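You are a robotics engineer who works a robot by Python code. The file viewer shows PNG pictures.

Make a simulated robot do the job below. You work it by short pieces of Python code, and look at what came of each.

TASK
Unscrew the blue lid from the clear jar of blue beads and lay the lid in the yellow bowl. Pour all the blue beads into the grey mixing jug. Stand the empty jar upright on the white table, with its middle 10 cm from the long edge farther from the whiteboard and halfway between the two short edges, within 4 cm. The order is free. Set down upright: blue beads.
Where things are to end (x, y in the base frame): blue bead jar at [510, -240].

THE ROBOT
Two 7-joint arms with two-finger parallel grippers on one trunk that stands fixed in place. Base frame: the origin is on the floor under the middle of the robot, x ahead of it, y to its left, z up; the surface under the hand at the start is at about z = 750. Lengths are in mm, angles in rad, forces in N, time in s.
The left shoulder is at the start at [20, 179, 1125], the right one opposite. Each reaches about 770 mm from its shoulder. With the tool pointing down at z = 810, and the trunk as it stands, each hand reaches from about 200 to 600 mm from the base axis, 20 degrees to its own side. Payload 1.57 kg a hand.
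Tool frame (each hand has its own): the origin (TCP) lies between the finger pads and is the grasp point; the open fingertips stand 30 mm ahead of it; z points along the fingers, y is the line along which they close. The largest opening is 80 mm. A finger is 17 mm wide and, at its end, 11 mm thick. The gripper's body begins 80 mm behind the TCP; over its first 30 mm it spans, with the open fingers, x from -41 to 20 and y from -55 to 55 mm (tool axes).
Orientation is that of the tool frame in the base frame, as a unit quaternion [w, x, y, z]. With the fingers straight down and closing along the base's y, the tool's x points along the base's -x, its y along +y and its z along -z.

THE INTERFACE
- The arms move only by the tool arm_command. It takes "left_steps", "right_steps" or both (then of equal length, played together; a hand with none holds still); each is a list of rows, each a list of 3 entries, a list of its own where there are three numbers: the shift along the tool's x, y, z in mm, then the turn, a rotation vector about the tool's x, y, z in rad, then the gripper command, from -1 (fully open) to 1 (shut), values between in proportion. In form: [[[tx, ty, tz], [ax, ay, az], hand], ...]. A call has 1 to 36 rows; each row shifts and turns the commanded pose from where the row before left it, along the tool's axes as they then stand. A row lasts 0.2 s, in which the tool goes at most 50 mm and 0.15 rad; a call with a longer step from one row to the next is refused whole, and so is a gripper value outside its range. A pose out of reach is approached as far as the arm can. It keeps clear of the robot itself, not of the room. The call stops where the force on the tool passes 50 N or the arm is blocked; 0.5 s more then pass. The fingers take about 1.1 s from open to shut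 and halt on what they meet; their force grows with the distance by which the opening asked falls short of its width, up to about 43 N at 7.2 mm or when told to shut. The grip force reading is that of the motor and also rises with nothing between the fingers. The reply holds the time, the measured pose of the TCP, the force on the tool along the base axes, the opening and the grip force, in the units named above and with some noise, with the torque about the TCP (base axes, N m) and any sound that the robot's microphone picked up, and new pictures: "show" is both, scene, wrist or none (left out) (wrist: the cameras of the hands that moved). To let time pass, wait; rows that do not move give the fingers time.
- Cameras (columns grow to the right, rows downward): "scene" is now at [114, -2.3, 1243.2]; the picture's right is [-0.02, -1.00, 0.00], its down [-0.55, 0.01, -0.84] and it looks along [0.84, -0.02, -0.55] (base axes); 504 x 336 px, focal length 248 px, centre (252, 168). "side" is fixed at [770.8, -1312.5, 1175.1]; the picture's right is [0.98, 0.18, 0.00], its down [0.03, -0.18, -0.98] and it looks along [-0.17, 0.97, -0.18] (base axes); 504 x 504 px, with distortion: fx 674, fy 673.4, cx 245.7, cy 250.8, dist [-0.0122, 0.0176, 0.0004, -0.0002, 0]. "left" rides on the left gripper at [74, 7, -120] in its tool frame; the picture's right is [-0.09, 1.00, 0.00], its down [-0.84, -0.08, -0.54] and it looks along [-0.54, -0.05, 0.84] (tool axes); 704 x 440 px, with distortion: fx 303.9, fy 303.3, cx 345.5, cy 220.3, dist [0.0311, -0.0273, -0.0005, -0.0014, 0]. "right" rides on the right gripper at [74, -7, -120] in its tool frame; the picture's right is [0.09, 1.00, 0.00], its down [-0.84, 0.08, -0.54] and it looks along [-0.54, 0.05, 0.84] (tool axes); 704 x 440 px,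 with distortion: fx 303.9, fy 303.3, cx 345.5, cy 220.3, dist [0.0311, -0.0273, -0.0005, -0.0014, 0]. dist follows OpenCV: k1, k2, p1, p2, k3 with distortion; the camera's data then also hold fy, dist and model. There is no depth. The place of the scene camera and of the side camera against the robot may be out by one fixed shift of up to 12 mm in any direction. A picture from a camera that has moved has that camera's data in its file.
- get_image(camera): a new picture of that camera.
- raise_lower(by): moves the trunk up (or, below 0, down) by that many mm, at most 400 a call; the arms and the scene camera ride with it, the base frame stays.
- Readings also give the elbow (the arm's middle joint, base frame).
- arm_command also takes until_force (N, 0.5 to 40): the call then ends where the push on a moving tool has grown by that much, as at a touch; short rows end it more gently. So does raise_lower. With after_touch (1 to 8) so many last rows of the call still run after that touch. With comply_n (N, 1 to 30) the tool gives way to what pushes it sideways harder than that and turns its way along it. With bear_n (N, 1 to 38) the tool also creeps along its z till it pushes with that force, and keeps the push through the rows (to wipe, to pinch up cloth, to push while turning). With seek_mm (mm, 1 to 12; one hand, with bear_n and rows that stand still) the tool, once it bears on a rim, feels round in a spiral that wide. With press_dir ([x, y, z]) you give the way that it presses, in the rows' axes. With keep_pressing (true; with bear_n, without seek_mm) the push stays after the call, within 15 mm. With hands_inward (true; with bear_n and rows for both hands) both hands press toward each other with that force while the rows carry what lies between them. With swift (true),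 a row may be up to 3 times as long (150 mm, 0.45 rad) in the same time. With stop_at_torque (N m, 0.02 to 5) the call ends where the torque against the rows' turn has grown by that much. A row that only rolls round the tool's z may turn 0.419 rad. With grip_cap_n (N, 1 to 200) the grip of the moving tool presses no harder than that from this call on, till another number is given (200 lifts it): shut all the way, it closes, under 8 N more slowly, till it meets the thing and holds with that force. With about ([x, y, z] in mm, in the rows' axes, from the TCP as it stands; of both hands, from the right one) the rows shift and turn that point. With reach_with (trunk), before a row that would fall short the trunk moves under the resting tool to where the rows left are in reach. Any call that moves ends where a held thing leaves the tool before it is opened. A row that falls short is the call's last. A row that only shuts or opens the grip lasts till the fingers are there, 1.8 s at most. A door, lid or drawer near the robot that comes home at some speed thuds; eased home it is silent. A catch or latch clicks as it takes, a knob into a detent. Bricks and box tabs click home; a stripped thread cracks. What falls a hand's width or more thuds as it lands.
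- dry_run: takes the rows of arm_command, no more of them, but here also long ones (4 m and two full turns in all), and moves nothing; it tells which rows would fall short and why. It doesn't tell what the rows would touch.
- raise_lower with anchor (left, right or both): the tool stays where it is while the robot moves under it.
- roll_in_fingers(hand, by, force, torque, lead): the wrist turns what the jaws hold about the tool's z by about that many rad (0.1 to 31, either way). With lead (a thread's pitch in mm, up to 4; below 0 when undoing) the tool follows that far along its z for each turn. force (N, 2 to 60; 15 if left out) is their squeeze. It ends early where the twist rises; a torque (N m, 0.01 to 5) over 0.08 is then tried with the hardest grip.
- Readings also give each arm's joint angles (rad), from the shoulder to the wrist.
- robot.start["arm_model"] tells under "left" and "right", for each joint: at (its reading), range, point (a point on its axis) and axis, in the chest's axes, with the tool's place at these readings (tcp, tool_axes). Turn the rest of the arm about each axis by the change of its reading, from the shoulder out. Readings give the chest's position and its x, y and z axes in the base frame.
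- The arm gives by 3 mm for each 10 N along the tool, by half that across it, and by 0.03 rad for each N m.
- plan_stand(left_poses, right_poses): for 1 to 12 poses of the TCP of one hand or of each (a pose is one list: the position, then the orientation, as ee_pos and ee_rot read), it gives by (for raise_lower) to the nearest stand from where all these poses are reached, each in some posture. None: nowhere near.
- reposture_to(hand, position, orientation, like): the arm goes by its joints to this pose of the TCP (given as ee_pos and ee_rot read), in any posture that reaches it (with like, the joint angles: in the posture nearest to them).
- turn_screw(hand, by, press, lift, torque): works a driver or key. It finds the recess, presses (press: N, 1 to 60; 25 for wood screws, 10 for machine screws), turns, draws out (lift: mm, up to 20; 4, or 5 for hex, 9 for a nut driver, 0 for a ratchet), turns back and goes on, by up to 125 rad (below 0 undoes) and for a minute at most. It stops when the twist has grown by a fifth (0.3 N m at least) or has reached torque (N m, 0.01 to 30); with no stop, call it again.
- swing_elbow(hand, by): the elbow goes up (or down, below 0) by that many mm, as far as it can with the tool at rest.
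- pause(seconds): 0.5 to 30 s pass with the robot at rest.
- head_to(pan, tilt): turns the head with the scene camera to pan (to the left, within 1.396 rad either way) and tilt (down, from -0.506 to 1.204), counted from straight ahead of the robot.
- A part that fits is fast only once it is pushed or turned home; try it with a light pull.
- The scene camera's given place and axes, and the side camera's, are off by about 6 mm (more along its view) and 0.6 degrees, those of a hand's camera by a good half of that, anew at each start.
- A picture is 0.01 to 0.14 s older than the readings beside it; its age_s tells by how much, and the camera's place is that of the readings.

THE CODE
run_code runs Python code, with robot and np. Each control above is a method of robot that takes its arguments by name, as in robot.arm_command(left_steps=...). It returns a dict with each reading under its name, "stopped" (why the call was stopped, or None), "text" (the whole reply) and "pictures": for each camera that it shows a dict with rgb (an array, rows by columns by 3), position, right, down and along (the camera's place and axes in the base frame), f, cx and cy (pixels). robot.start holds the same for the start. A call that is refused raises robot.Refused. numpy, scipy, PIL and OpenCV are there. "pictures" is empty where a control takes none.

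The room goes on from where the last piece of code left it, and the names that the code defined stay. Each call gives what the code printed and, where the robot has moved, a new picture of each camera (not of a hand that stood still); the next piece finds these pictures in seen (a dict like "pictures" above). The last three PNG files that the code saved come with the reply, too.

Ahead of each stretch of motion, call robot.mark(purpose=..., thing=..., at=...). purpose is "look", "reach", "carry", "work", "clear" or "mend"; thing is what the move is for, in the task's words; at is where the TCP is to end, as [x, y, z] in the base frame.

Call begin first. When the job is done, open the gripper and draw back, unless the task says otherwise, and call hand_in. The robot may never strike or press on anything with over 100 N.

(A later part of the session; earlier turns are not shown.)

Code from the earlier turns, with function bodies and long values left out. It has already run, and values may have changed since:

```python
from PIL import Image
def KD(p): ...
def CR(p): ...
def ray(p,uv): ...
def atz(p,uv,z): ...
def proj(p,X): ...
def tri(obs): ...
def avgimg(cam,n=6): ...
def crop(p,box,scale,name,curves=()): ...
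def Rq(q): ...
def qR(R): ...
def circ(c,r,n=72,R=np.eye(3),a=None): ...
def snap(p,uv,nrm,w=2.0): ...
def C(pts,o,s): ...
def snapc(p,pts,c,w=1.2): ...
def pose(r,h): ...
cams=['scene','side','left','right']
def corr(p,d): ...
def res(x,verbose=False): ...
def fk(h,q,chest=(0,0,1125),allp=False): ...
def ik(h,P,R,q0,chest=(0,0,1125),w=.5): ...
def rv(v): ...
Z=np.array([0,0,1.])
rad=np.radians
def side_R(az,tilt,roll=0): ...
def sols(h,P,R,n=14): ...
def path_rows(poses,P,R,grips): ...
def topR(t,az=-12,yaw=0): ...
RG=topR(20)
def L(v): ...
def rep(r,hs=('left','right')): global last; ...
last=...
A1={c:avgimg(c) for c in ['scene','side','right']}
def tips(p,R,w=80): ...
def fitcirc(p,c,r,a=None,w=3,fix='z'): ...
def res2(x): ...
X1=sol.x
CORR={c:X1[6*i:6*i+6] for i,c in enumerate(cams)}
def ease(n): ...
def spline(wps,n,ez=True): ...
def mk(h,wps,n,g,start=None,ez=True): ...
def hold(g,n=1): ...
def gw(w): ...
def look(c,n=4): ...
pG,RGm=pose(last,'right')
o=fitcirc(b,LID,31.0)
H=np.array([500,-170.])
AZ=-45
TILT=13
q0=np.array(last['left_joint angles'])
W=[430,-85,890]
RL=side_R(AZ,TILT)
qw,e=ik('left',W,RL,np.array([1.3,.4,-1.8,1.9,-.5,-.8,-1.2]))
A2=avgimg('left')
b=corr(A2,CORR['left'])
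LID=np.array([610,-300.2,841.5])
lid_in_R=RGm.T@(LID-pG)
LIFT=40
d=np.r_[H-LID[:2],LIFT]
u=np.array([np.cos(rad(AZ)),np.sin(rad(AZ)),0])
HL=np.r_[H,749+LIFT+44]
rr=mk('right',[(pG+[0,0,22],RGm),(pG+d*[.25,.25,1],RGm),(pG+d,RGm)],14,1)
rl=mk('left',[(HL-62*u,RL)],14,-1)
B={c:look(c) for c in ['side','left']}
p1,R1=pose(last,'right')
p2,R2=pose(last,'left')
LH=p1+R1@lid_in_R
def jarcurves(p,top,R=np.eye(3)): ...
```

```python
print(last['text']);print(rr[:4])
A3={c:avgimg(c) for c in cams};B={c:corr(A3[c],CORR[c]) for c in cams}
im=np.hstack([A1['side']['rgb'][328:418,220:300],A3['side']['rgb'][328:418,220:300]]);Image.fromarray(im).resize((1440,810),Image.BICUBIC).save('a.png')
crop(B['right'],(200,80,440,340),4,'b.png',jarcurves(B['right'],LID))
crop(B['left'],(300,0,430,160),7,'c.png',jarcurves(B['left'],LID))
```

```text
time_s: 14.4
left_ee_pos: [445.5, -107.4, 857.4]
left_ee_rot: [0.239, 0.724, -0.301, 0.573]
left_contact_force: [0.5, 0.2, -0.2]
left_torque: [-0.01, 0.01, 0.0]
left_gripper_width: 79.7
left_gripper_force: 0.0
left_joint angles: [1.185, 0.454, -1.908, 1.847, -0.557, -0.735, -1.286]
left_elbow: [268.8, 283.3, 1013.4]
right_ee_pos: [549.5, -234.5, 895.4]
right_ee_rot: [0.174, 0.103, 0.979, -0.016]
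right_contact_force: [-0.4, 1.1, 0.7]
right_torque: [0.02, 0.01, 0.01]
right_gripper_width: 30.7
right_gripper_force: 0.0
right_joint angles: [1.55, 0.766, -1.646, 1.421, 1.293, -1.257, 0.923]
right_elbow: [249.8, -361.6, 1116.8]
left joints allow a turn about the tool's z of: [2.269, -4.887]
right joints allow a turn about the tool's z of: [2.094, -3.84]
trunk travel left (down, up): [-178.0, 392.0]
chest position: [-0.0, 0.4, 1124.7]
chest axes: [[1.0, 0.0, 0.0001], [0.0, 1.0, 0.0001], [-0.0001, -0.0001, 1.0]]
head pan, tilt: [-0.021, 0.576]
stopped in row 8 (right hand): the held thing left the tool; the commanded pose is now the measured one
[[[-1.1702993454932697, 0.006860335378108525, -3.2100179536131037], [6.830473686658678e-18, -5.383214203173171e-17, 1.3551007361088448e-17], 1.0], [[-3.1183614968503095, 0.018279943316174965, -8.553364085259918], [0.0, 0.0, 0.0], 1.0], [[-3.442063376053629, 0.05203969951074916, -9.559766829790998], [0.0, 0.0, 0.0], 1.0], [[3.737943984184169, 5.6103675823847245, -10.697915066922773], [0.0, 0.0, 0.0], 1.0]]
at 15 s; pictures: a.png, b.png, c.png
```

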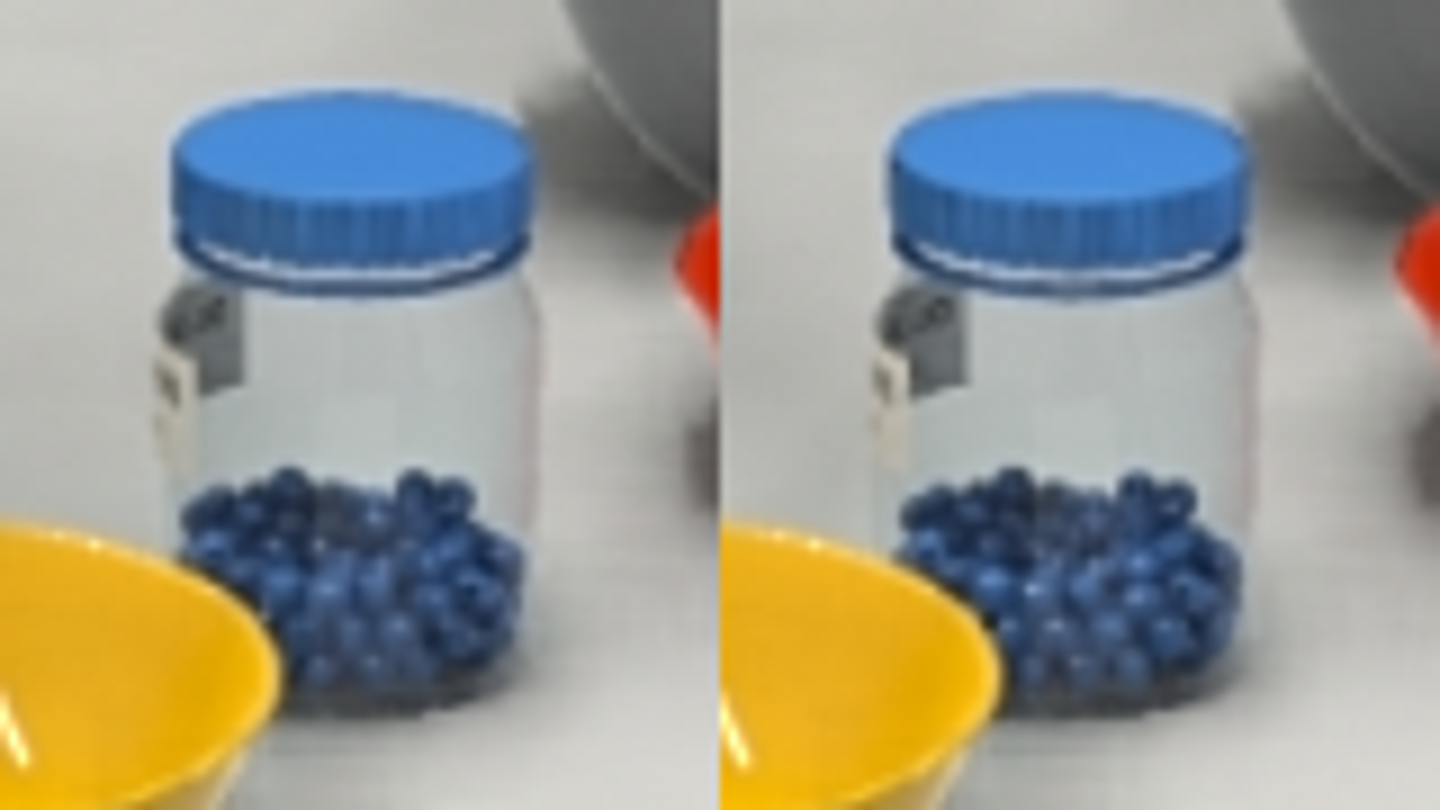

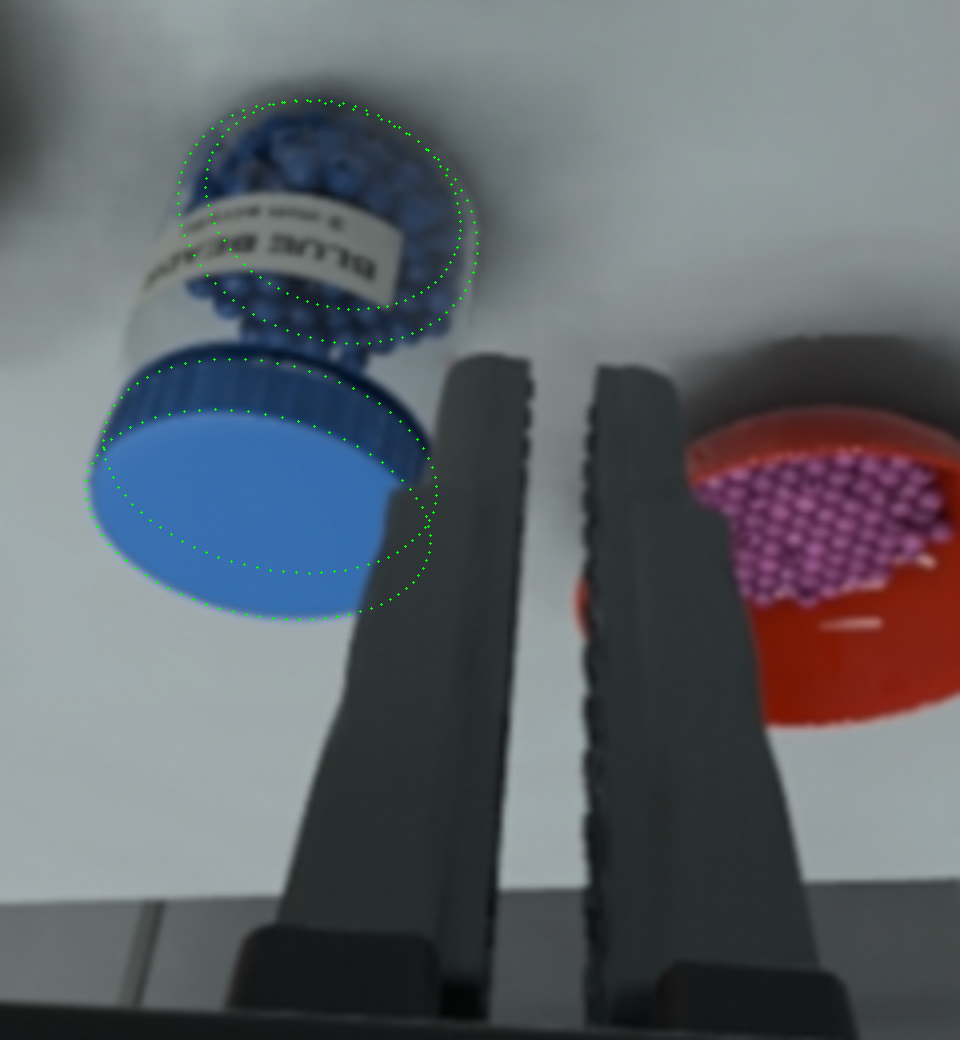

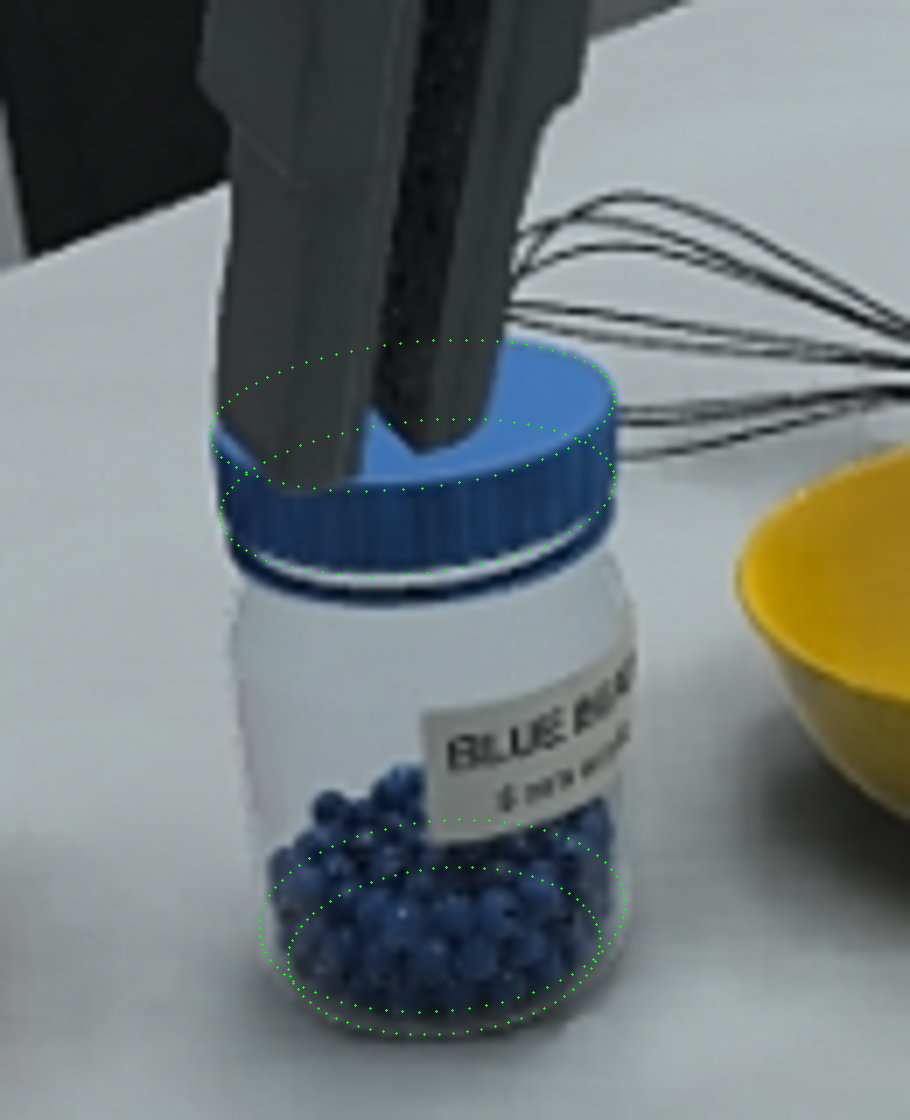

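```python
print(fitcirc(B['right'],LID,31.1)[:2])
LID=np.array([610.3,-300.5,841.5])
ur=np.array([np.cos(rad(12)),-np.sin(rad(12)),0])
PG=LID-[0,0,18]-30*RG[:,2]+ur*3.8
robot.mark(purpose='mend',thing='blue lid of the jar of blue beads',at=L(PG))
up=PG-38*RG[:,2]
rows=mk('right',[(up,RG)],8,-1)+mk('right',[(PG,RG)],6,-1,start=(up,RG))
rep(robot.arm_command(right_steps=rows,grip_cap_n=200),['right'])
B={c:look(c) for c in ['side','right','left']};p1,R1=pose(last,'right');print(R1.T@(LID-p1))
crop(B['right'],(230,80,460,280),5,'a.png',[proj(B['right'],circ(LID,31.2)),proj(B['right'],tips(p1,R1))])
crop(B['left'],(300,0,430,160),7,'c.png')
```

```text
(array([ 610.143, -300.146,   30.83 ]), np.float64(0.1590325494970095))
t 18.3 stopped: None chest [0.1, 0.5, 1124.7] []
  right [604.6, -299.2, 851.8] [0.173, 0.103, 0.979, -0.017] F [-0.7, 0.0, -0.7] T [0.02, 0.05, -0.02] w 80.0 0.1 
    q [1.431, 0.625, -1.583, 0.885, 1.372, -1.117, 0.524] [270.1, -328.5, 1087.3]
[-1.965 -0.112 11.679]
at 18 s; pictures: scene, right, side, a.png, c.png
```

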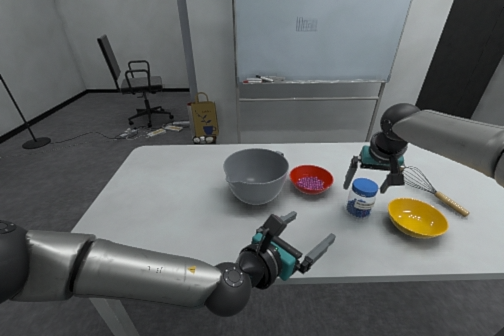

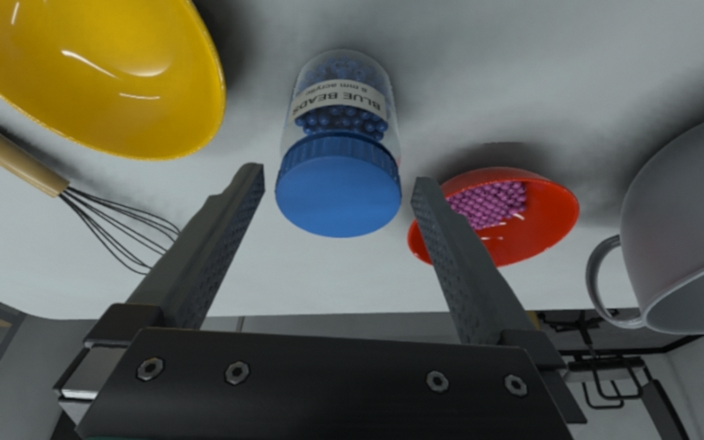

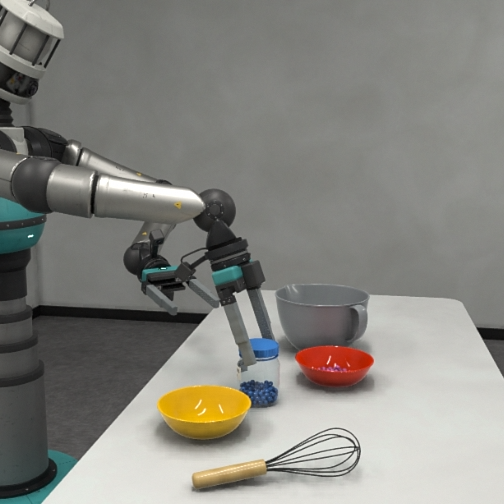

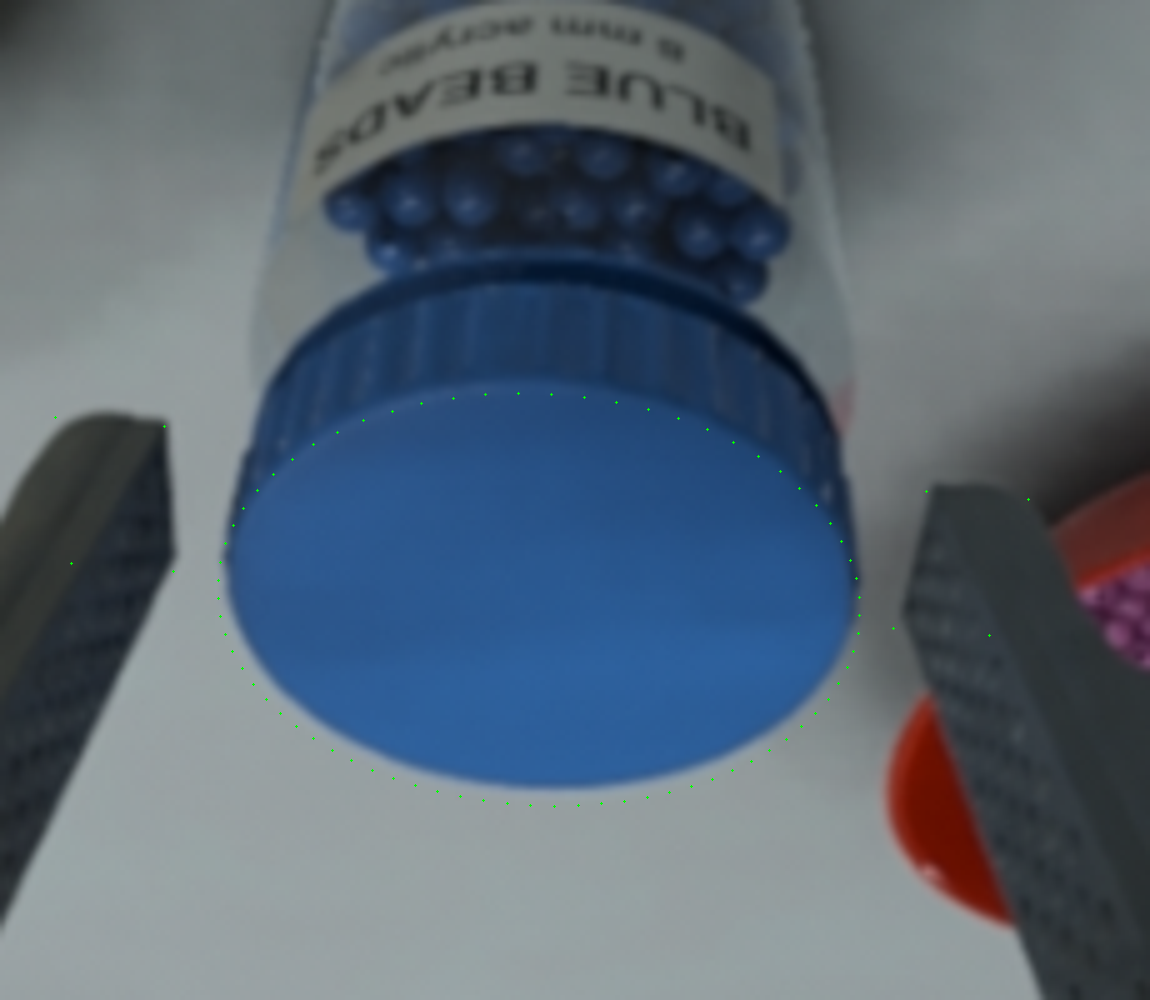

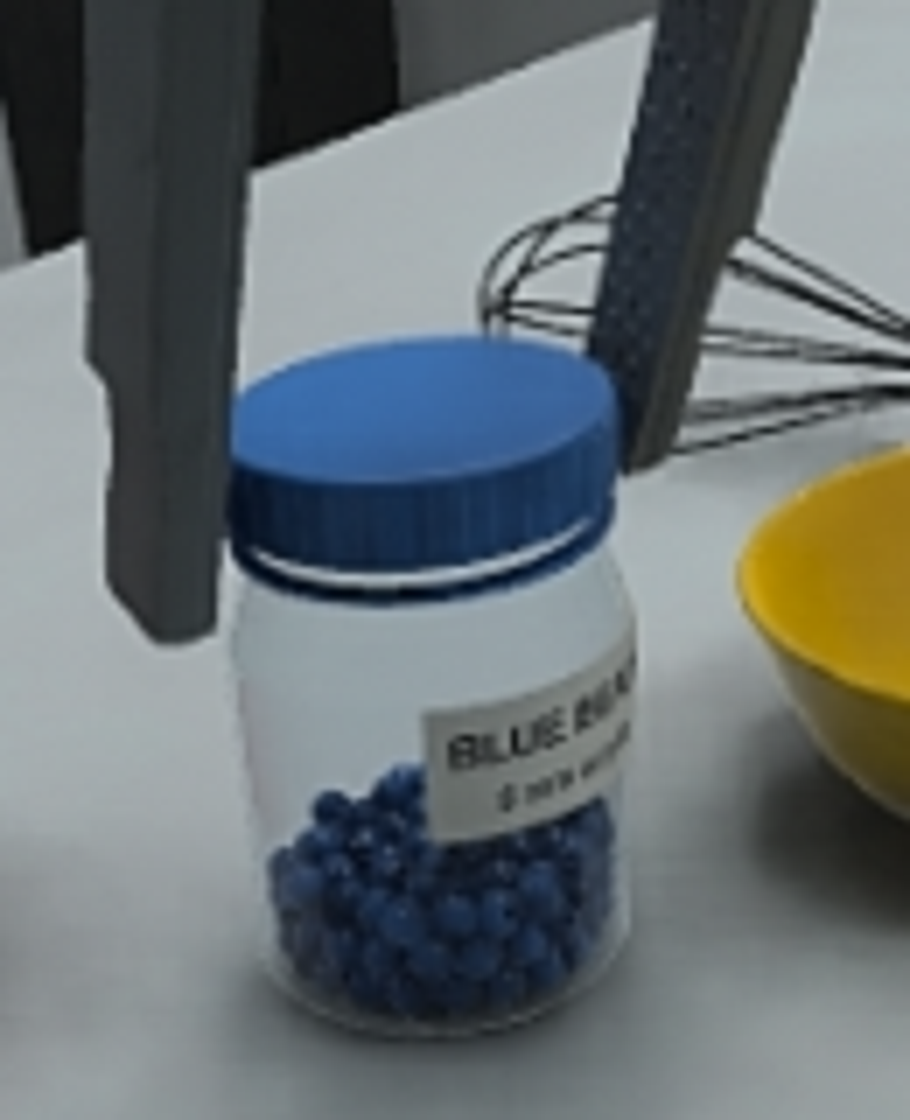

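```python
rep(robot.arm_command(right_steps=hold(1,3)),['right'])
pG,RGm=pose(last,'right');b0=look('left');r0=look('right')
robot.mark(purpose='carry',thing='clear jar of blue beads',at=L(pG+[0,0,8]))
rep(robot.arm_command(right_steps=mk('right',[(pG+[0,0,8],RGm)],4,1)+hold(1,2)),['right'])
b1=look('left');r1=look('right')
im=np.hstack([b0['rgb'][0:160,300:430],b1['rgb'][0:160,300:430]]);Image.fromarray(im).resize((1560,960),Image.BICUBIC).save('a.png')
im=np.hstack([r0['rgb'][30:260,250:430],r1['rgb'][30:260,250:430]]);Image.fromarray(im).resize((1440,920),Image.BICUBIC).save('b.png')
```

```text
t 19.5 stopped: None chest [0.1, 0.5, 1124.7] []
  right [604.6, -299.2, 851.8] [0.173, 0.103, 0.979, -0.017] F [0.7, -0.5, 0.8] T [0.02, 0.0, 0.0] w 60.4 42.6 
    q [1.431, 0.625, -1.583, 0.885, 1.372, -1.117, 0.525] [270.1, -328.5, 1087.3]
t 20.8 stopped: None chest [0.2, 0.5, 1124.7] []
  right [605.0, -299.0, 860.6] [0.173, 0.103, 0.979, -0.017] F [0.1, 0.3, -0.4] T [0.0, 0.03, 0.01] w 60.4 43.2 
    q [1.445, 0.635, -1.578, 0.906, 1.37, -1.136, 0.532] [270.9, -328.0, 1094.5]
at 21 s; pictures: scene, right, side, a.png, b.png
```

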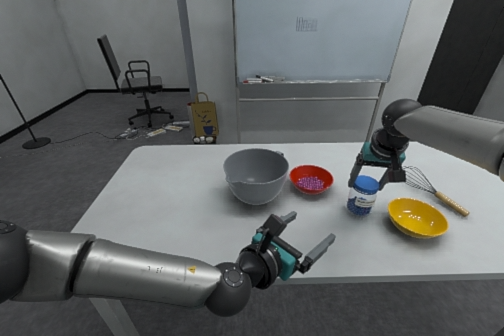

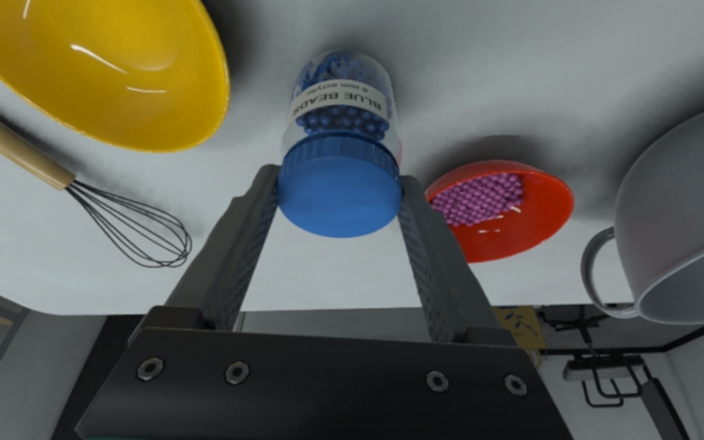

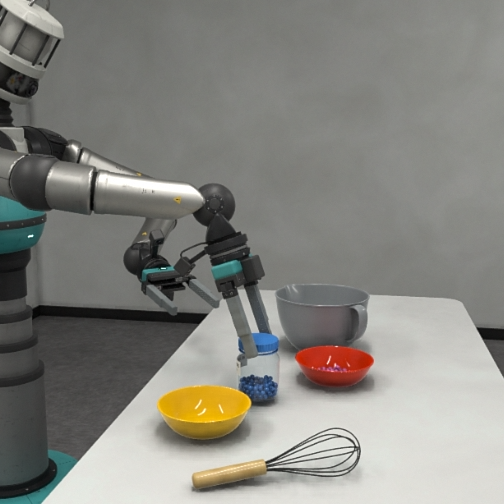

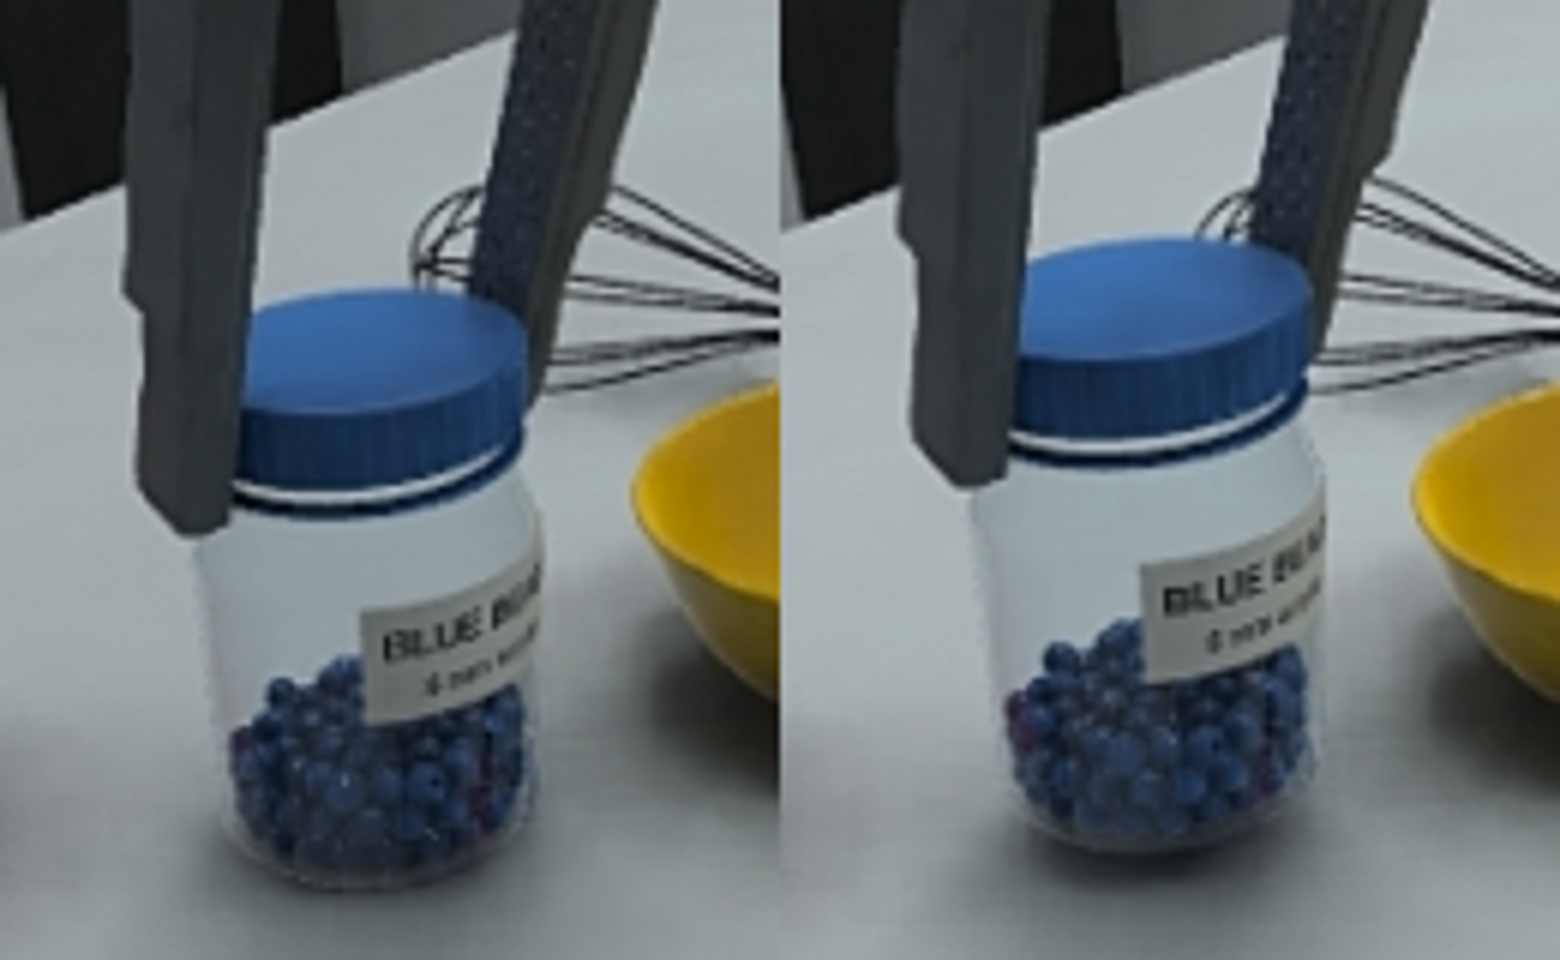

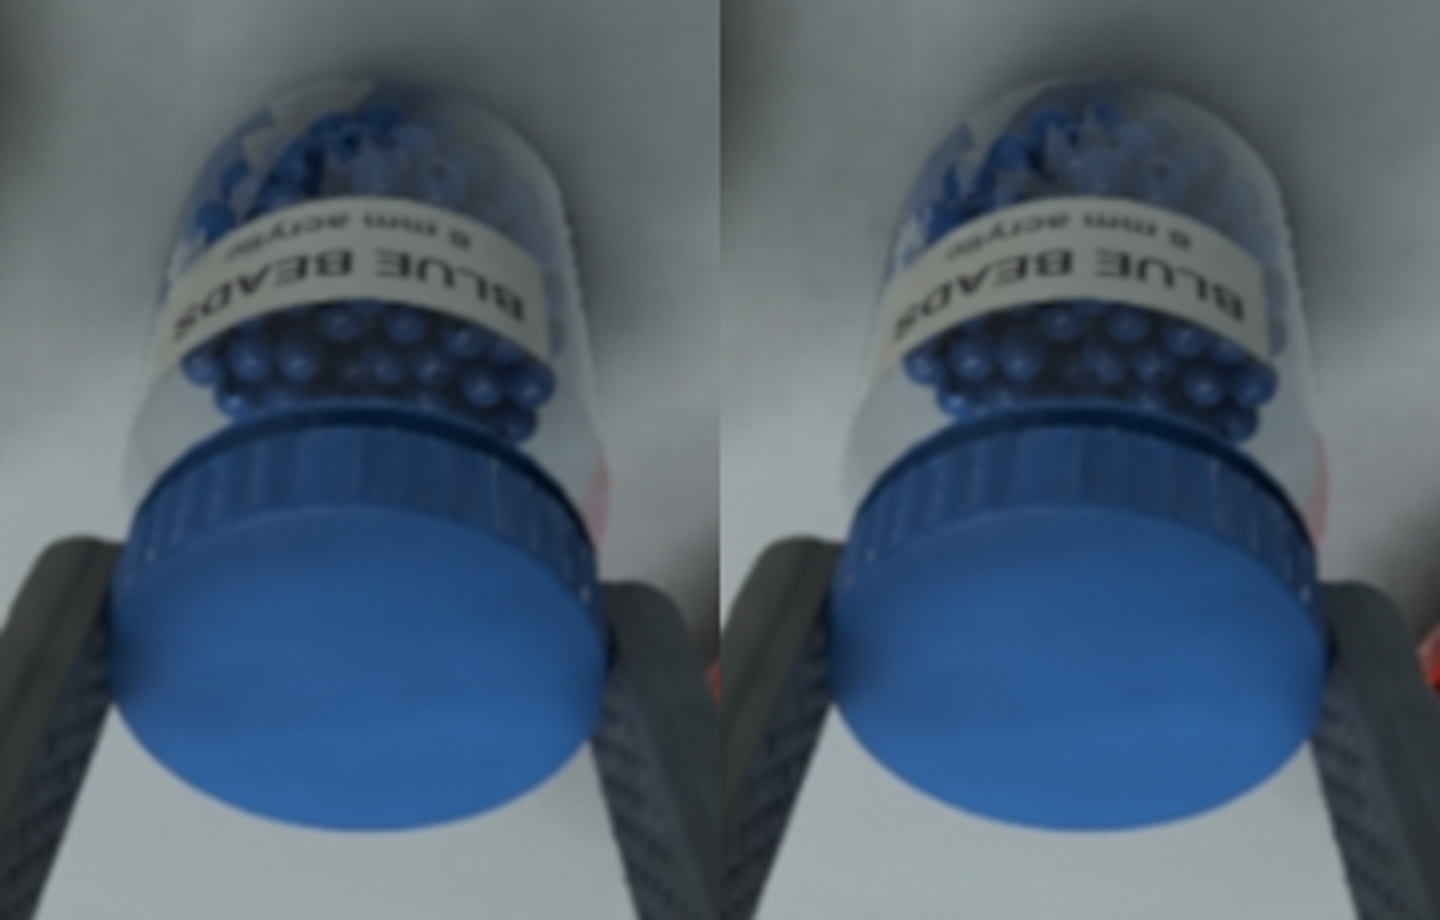

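```python
lid_in_R=RGm.T@(LID-pG)
d=np.r_[H-LID[:2],0];HL=np.r_[H,749+45]
rr=mk('right',[(pG+d*.15+[0,0,15],RGm),(pG+d*.9+[0,0,13],RGm),(pG+d+[0,0,4],RGm)],12,1)
rr+=mk('right',[(pG+d+[0,0,-.3],RGm)],3,1,start=(pG+d+[0,0,4],RGm))
rl=mk('left',[(HL-60*u+[0,0,4],RL)],15,-1)
print(robot.dry_run(right_steps=rr,left_steps=rl)['text'])
robot.mark(purpose='carry',thing='clear jar of blue beads',at=L(pG+d))
rep(robot.arm_command(right_steps=rr,left_steps=rl))
B={c:look(c) for c in ['side','left']};p1,R1=pose(last,'right');p2,R2=pose(last,'left');LH=p1+R1@lid_in_R;print(LH,R2.T@(LH-[0,0,47.5]-p2))
crop(B['left'],(230,20,460,250),5,'a.png',jarcurves(B['left'],LH)+[proj(B['left'],tips(p2,R2))])
crop(B['side'],(130,280,260,410),8,'b.png',jarcurves(B['side'],LH)+[proj(B['side'],tips(p2,R2))])
```

```text
every row is in reach
t 24.1 stopped: None chest [0.4, 0.3, 1125.1] []
  left [456.0, -127.6, 797.2] [0.239, 0.724, -0.302, 0.573] F [0.4, 0.4, 0.4] T [-0.01, -0.02, 0.02] w 79.7 0.1 
    q [1.026, 0.335, -1.871, 1.574, -0.754, -0.651, -1.166] [260.0, 248.3, 971.1]
  right [493.4, -166.2, 852.1] [0.173, 0.103, 0.979, -0.017] F [-0.6, -0.2, 2.4] T [-0.01, 0.01, 0.02] w 60.4 42.4 
    q [1.471, 0.747, -1.689, 1.709, 1.136, -1.274, 1.264] [251.5, -358.4, 1100.4]
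[ 499.1 -167.5  841.8] [10.658 -2.553 57.775]
at 24 s; pictures: scene, right, left, side, a.png, b.png
```

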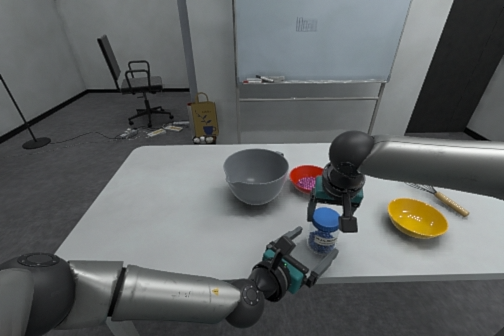

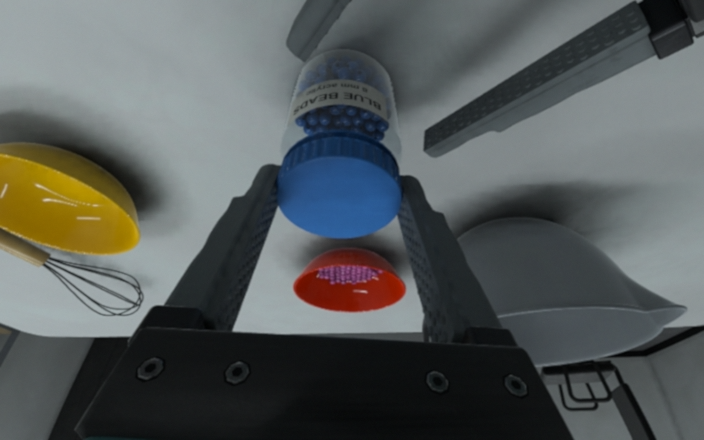

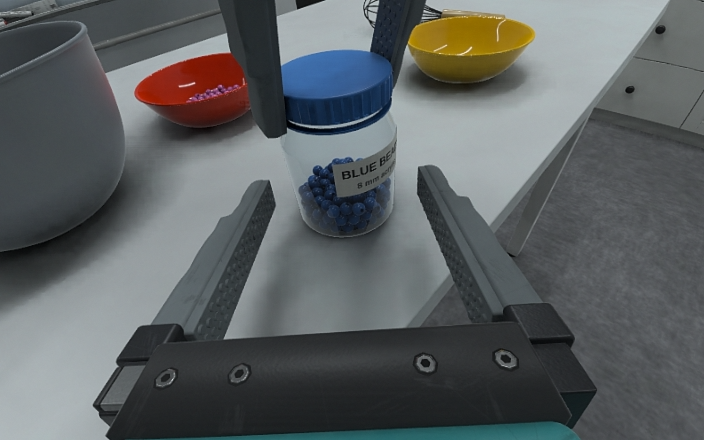

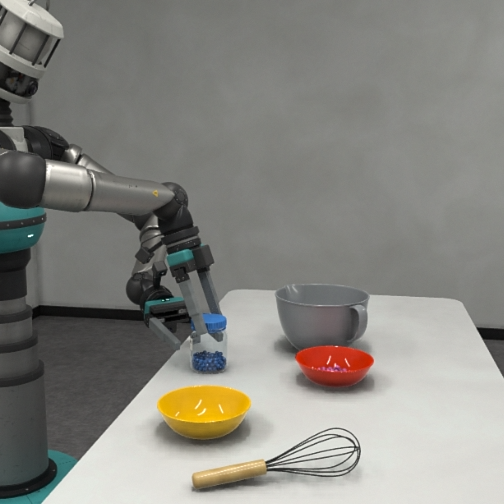

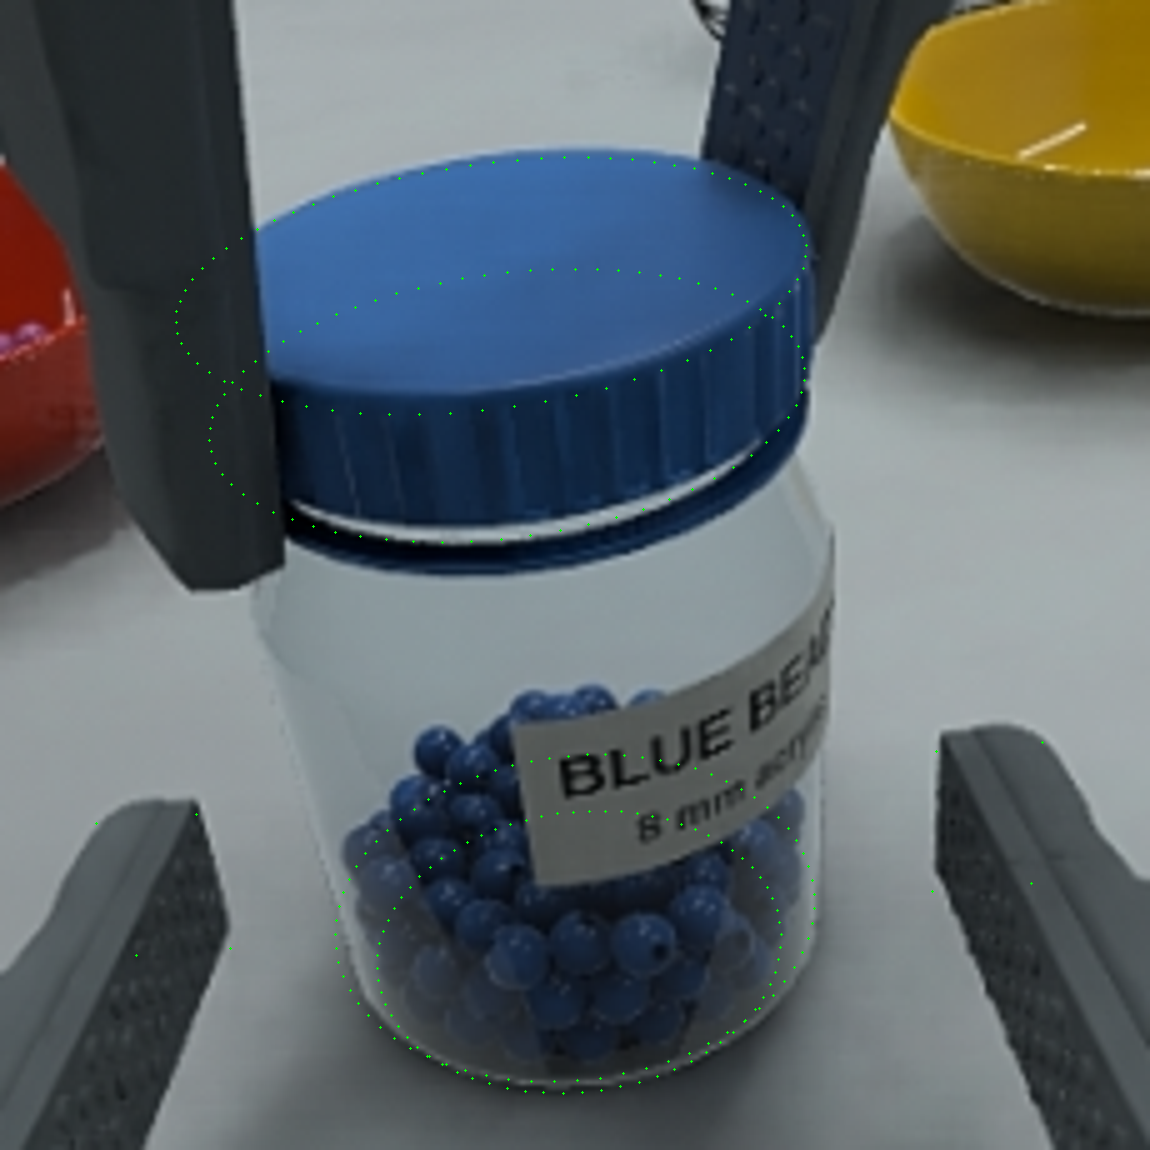

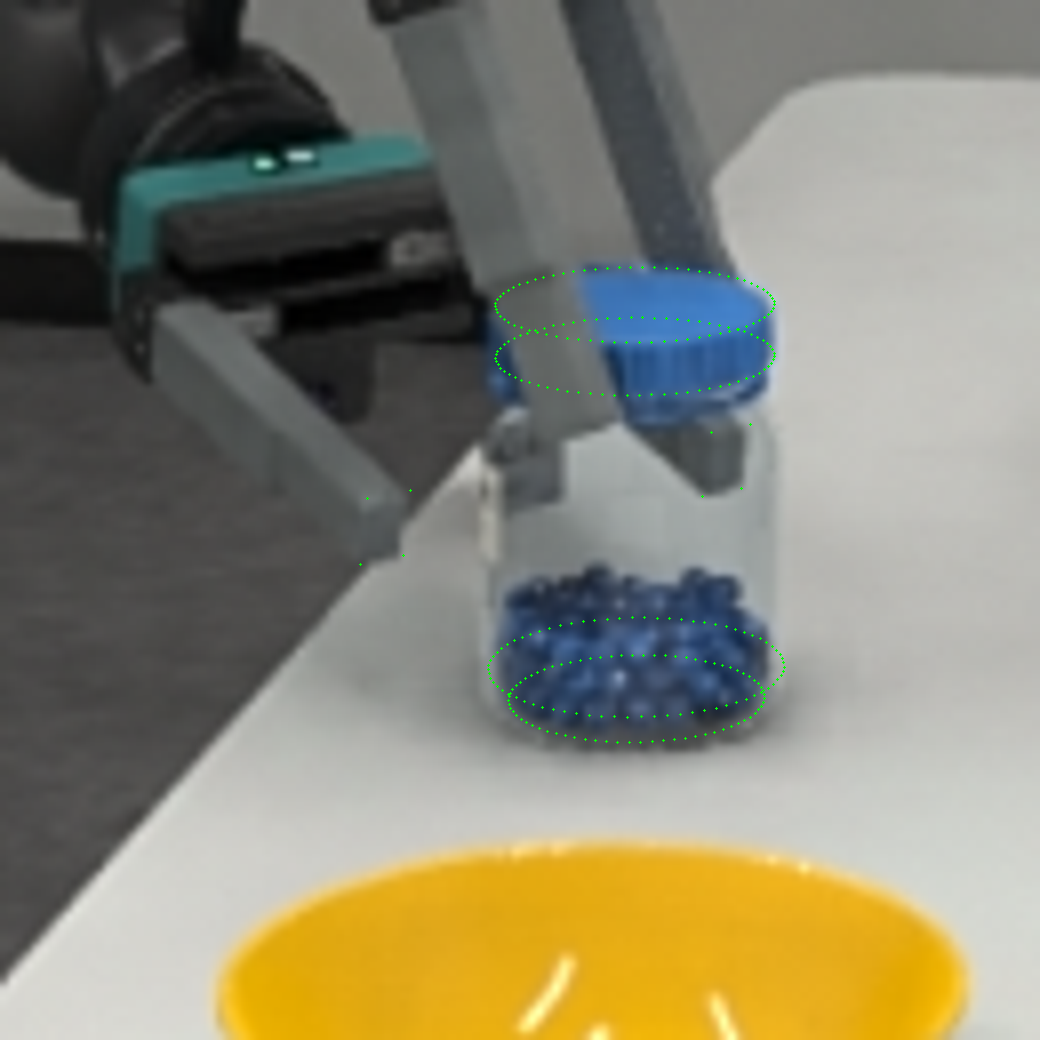

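```python
HL=np.array([499.,-168.3,794])+2*u
rl=mk('left',[(HL,RL)],7,-1)
print(robot.dry_run(left_steps=rl)['text'])
robot.mark(purpose='reach',thing='clear jar of blue beads',at=L(HL))
rep(robot.arm_command(left_steps=rl))
p2,R2=pose(last,'left');e=R2.T@(HL-p2);print(e)
if last['stopped'] is None and abs(e[1])<3:
    rep(robot.arm_command(left_steps=[[[0,float(e[1]*.7),0],[0,0,0],gw(72)]]+hold(1,3)))
B={c:look(c) for c in ['side','left','right']};p1,R1=pose(last,'right');p2,R2=pose(last,'left');LH=p1+R1@lid_in_R;print(LH,R2.T@(LH-[0,0,47.5]-p2))
crop(B['left'],(200,40,480,300),4,'a.png',jarcurves(B['left'],LH))
print(fitcirc(B['right'],LH,31)[:2],fitcirc(B['right'],LH,31,fix='r')[:2])
print(last['text'][-420:])
```

```text
every row is in reach
t 25.8 stopped: None chest [0.4, 0.3, 1125.0] []
  left [500.3, -171.4, 796.1] [0.238, 0.721, -0.297, 0.579] F [-0.8, -0.1, -0.3] T [0.0, 0.01, 0.02] w 79.7 0.0 
    q [1.012, 0.148, -1.801, 1.257, -0.813, -0.52, -1.07] [263.0, 196.0, 963.5]
  right [493.4, -166.2, 852.1] [0.173, 0.103, 0.979, -0.016] F [0.2, 0.0, 3.0] T [0.04, 0.02, -0.01] w 60.4 42.8 
    q [1.471, 0.747, -1.689, 1.709, 1.136, -1.272, 1.265] [251.5, -358.4, 1100.4]
[-2.29  -1.276 -0.625]
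t 27.2 stopped: None chest [0.4, 0.3, 1125.0] []
  left [501.5, -170.7, 795.5] [0.24, 0.72, -0.297, 0.579] F [-1.7, -2.1, 0.1] T [0.03, -0.04, -0.04] w 65.2 42.8 
    q [1.011, 0.15, -1.799, 1.258, -0.817, -0.517, -1.066] [263.0, 196.0, 963.5]
  right [493.8, -167.1, 853.8] [0.174, 0.102, 0.979, -0.014] F [2.2, 2.0, 2.3] T [0.06, -0.04, 0.09] w 60.4 42.8 
    q [1.471, 0.747, -1.689, 1.709, 1.134, -1.271, 1.264] [251.5, -358.4, 1100.4]
[ 499.53  -168.328  843.508] [-0.16  -0.288 -3.108]
(array([ 497.055, -168.015,   30.263]), np.float64(0.13226882329014522)) (array([ 499.809, -168.471,  841.225]), np.float64(0.13492533042066057))
0.04, 0.09]
right_gripper_width: 60.4
right_gripper_force: 42.8
right_joint angles: [1.471, 0.747, -1.689, 1.709, 1.134, -1.271, 1.264]
right_elbow: [251.5, -358.4, 1100.4]
left joints allow a turn about the tool's z of: [2.443, -4.712]
trunk travel left (down, up): [-178.0, 392.0]
chest position: [0.4, 0.3, 1125.0]
chest axes: [[1.0, 0.0, 0.0001], [0.0, 1.0, 0.0], [-0.0001, 0.0, 1.0]]
head pan, tilt: [-0.021, 0.576]
at 27 s; pictures: scene, left, side, a.png
```

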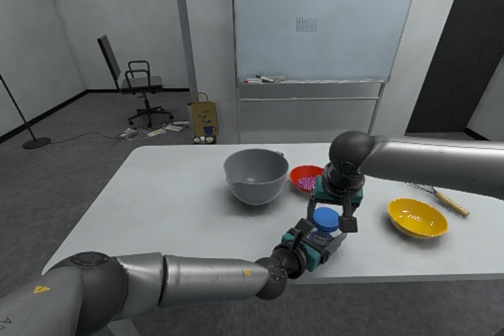

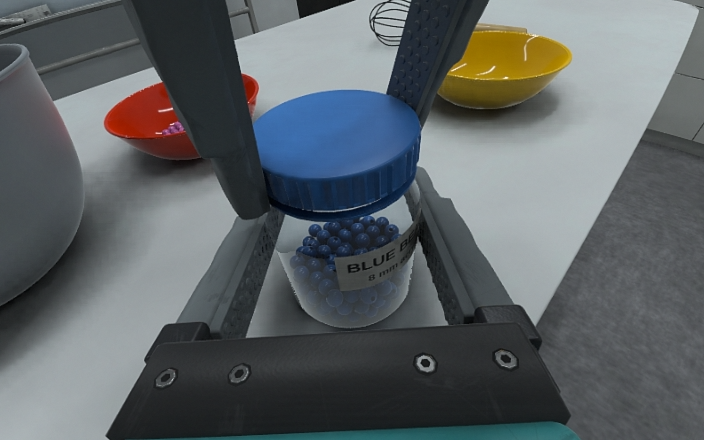

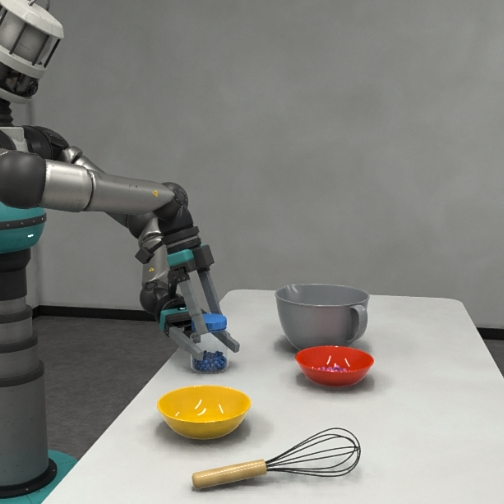

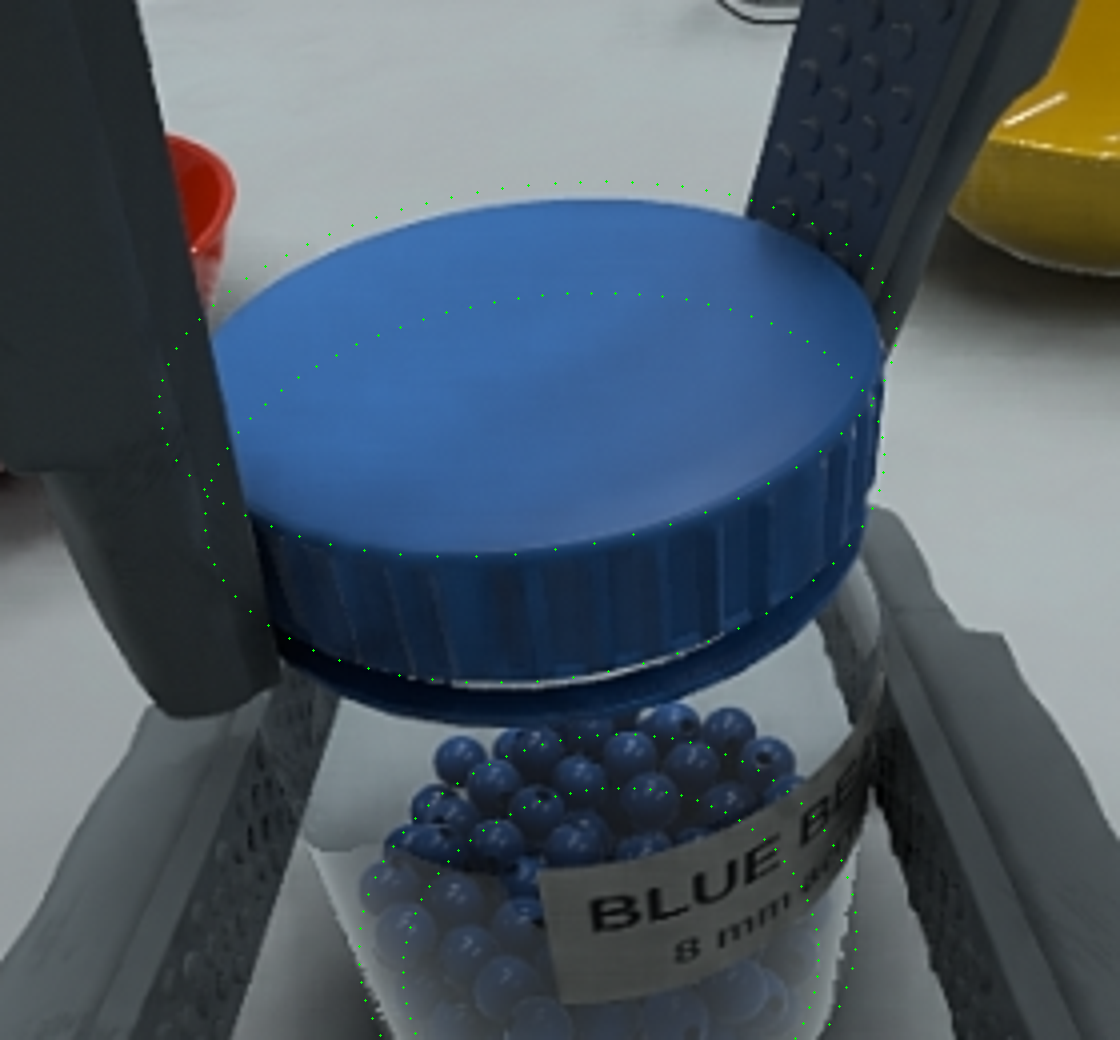

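```python
LH=np.array([499.3,-168.3,841.3]);pHL,RHL=np.array([501.2,-170.7,795.5]),pose(last,'left')[1];jar_in_L=RHL.T@(np.r_[LH[:2],749.]-pHL);ax_in_L=RHL.T@Z
Lhold=B['left']
pc=np.array([493.8,-167.2,852.5]);Rc=RGm
RV=topR(0);PV=LH+[0,0,30-13.]
tip0=pc+30*Rc[:,2];tip1=PV+30*RV[:,2]
ps=[(p-30*r[:,2],r) for p,r in spline([(tip0,Rc),(tip1,RV)],5)]
rows=hold(gw(78),1)+path_rows(ps,pc,Rc,[gw(78)]*5)+[[[0,0,0],[0,0,a],gw(78)] for a in (.15,.3,.38,.38,.34,.2,.08)]
print(robot.dry_run(right_steps=rows)['text'])
robot.mark(purpose='reach',thing='blue lid',at=L(PV))
rep(robot.arm_command(right_steps=rows));print([l for l in last['text'].split('\n') if 'allow' in l])
B={c:look(c) for c in ['side','left','right']};p1,R1=pose(last,'right');print(PV,R1[:,2],fk('right',last['right_joint angles'],last['chest position'])[0])
crop(B['left'],(200,40,480,300),4,'a.png',[proj(B['left'],tips(p1,R1,78))])
crop(B['right'],(230,80,460,280),5,'b.png',[proj(B['right'],circ(LH,31)),proj(B['right'],tips(p1,R1,78))])
print(fitcirc(B['right'],LH,30.8)[:2],fitcirc(B['right'],LH,30.8,fix='r')[:2])
```

```text
every row is in reach
t 30.5 stopped: None chest [-0.1, -1.1, 1123.5] []
  left [501.7, -170.4, 795.4] [0.239, 0.72, -0.295, 0.58] F [-0.4, -0.5, 0.2] T [-0.01, 0.02, -0.01] w 65.2 42.9 
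    q [1.019, 0.155, -1.803, 1.271, -0.796, -0.524, -1.08] [263.3, 196.7, 963.8]
  right [497.7, -171.0, 856.9] [-0.002, 0.853, 0.522, -0.001] F [-0.6, -0.1, 0.3] T [0.0, 0.02, -0.02] w 77.8 0.1 
    q [1.491, 0.595, -1.632, 1.285, 1.539, -1.452, 2.738] [277.1, -318.3, 1098.9]
["right joints allow a turn about the tool's z of: [0.175, -5.585]"]
[ 499.3 -168.3  858.3] [-0.004  0.002 -1.   ] [ 498.536 -170.944  858.113]
(array([ 499.203, -167.139,   30.678]), np.float64(0.13929441214164484)) (array([ 499.087, -167.395,  840.775]), np.float64(0.14213638550997665))
at 31 s; pictures: scene, right, side, a.png, b.png
```

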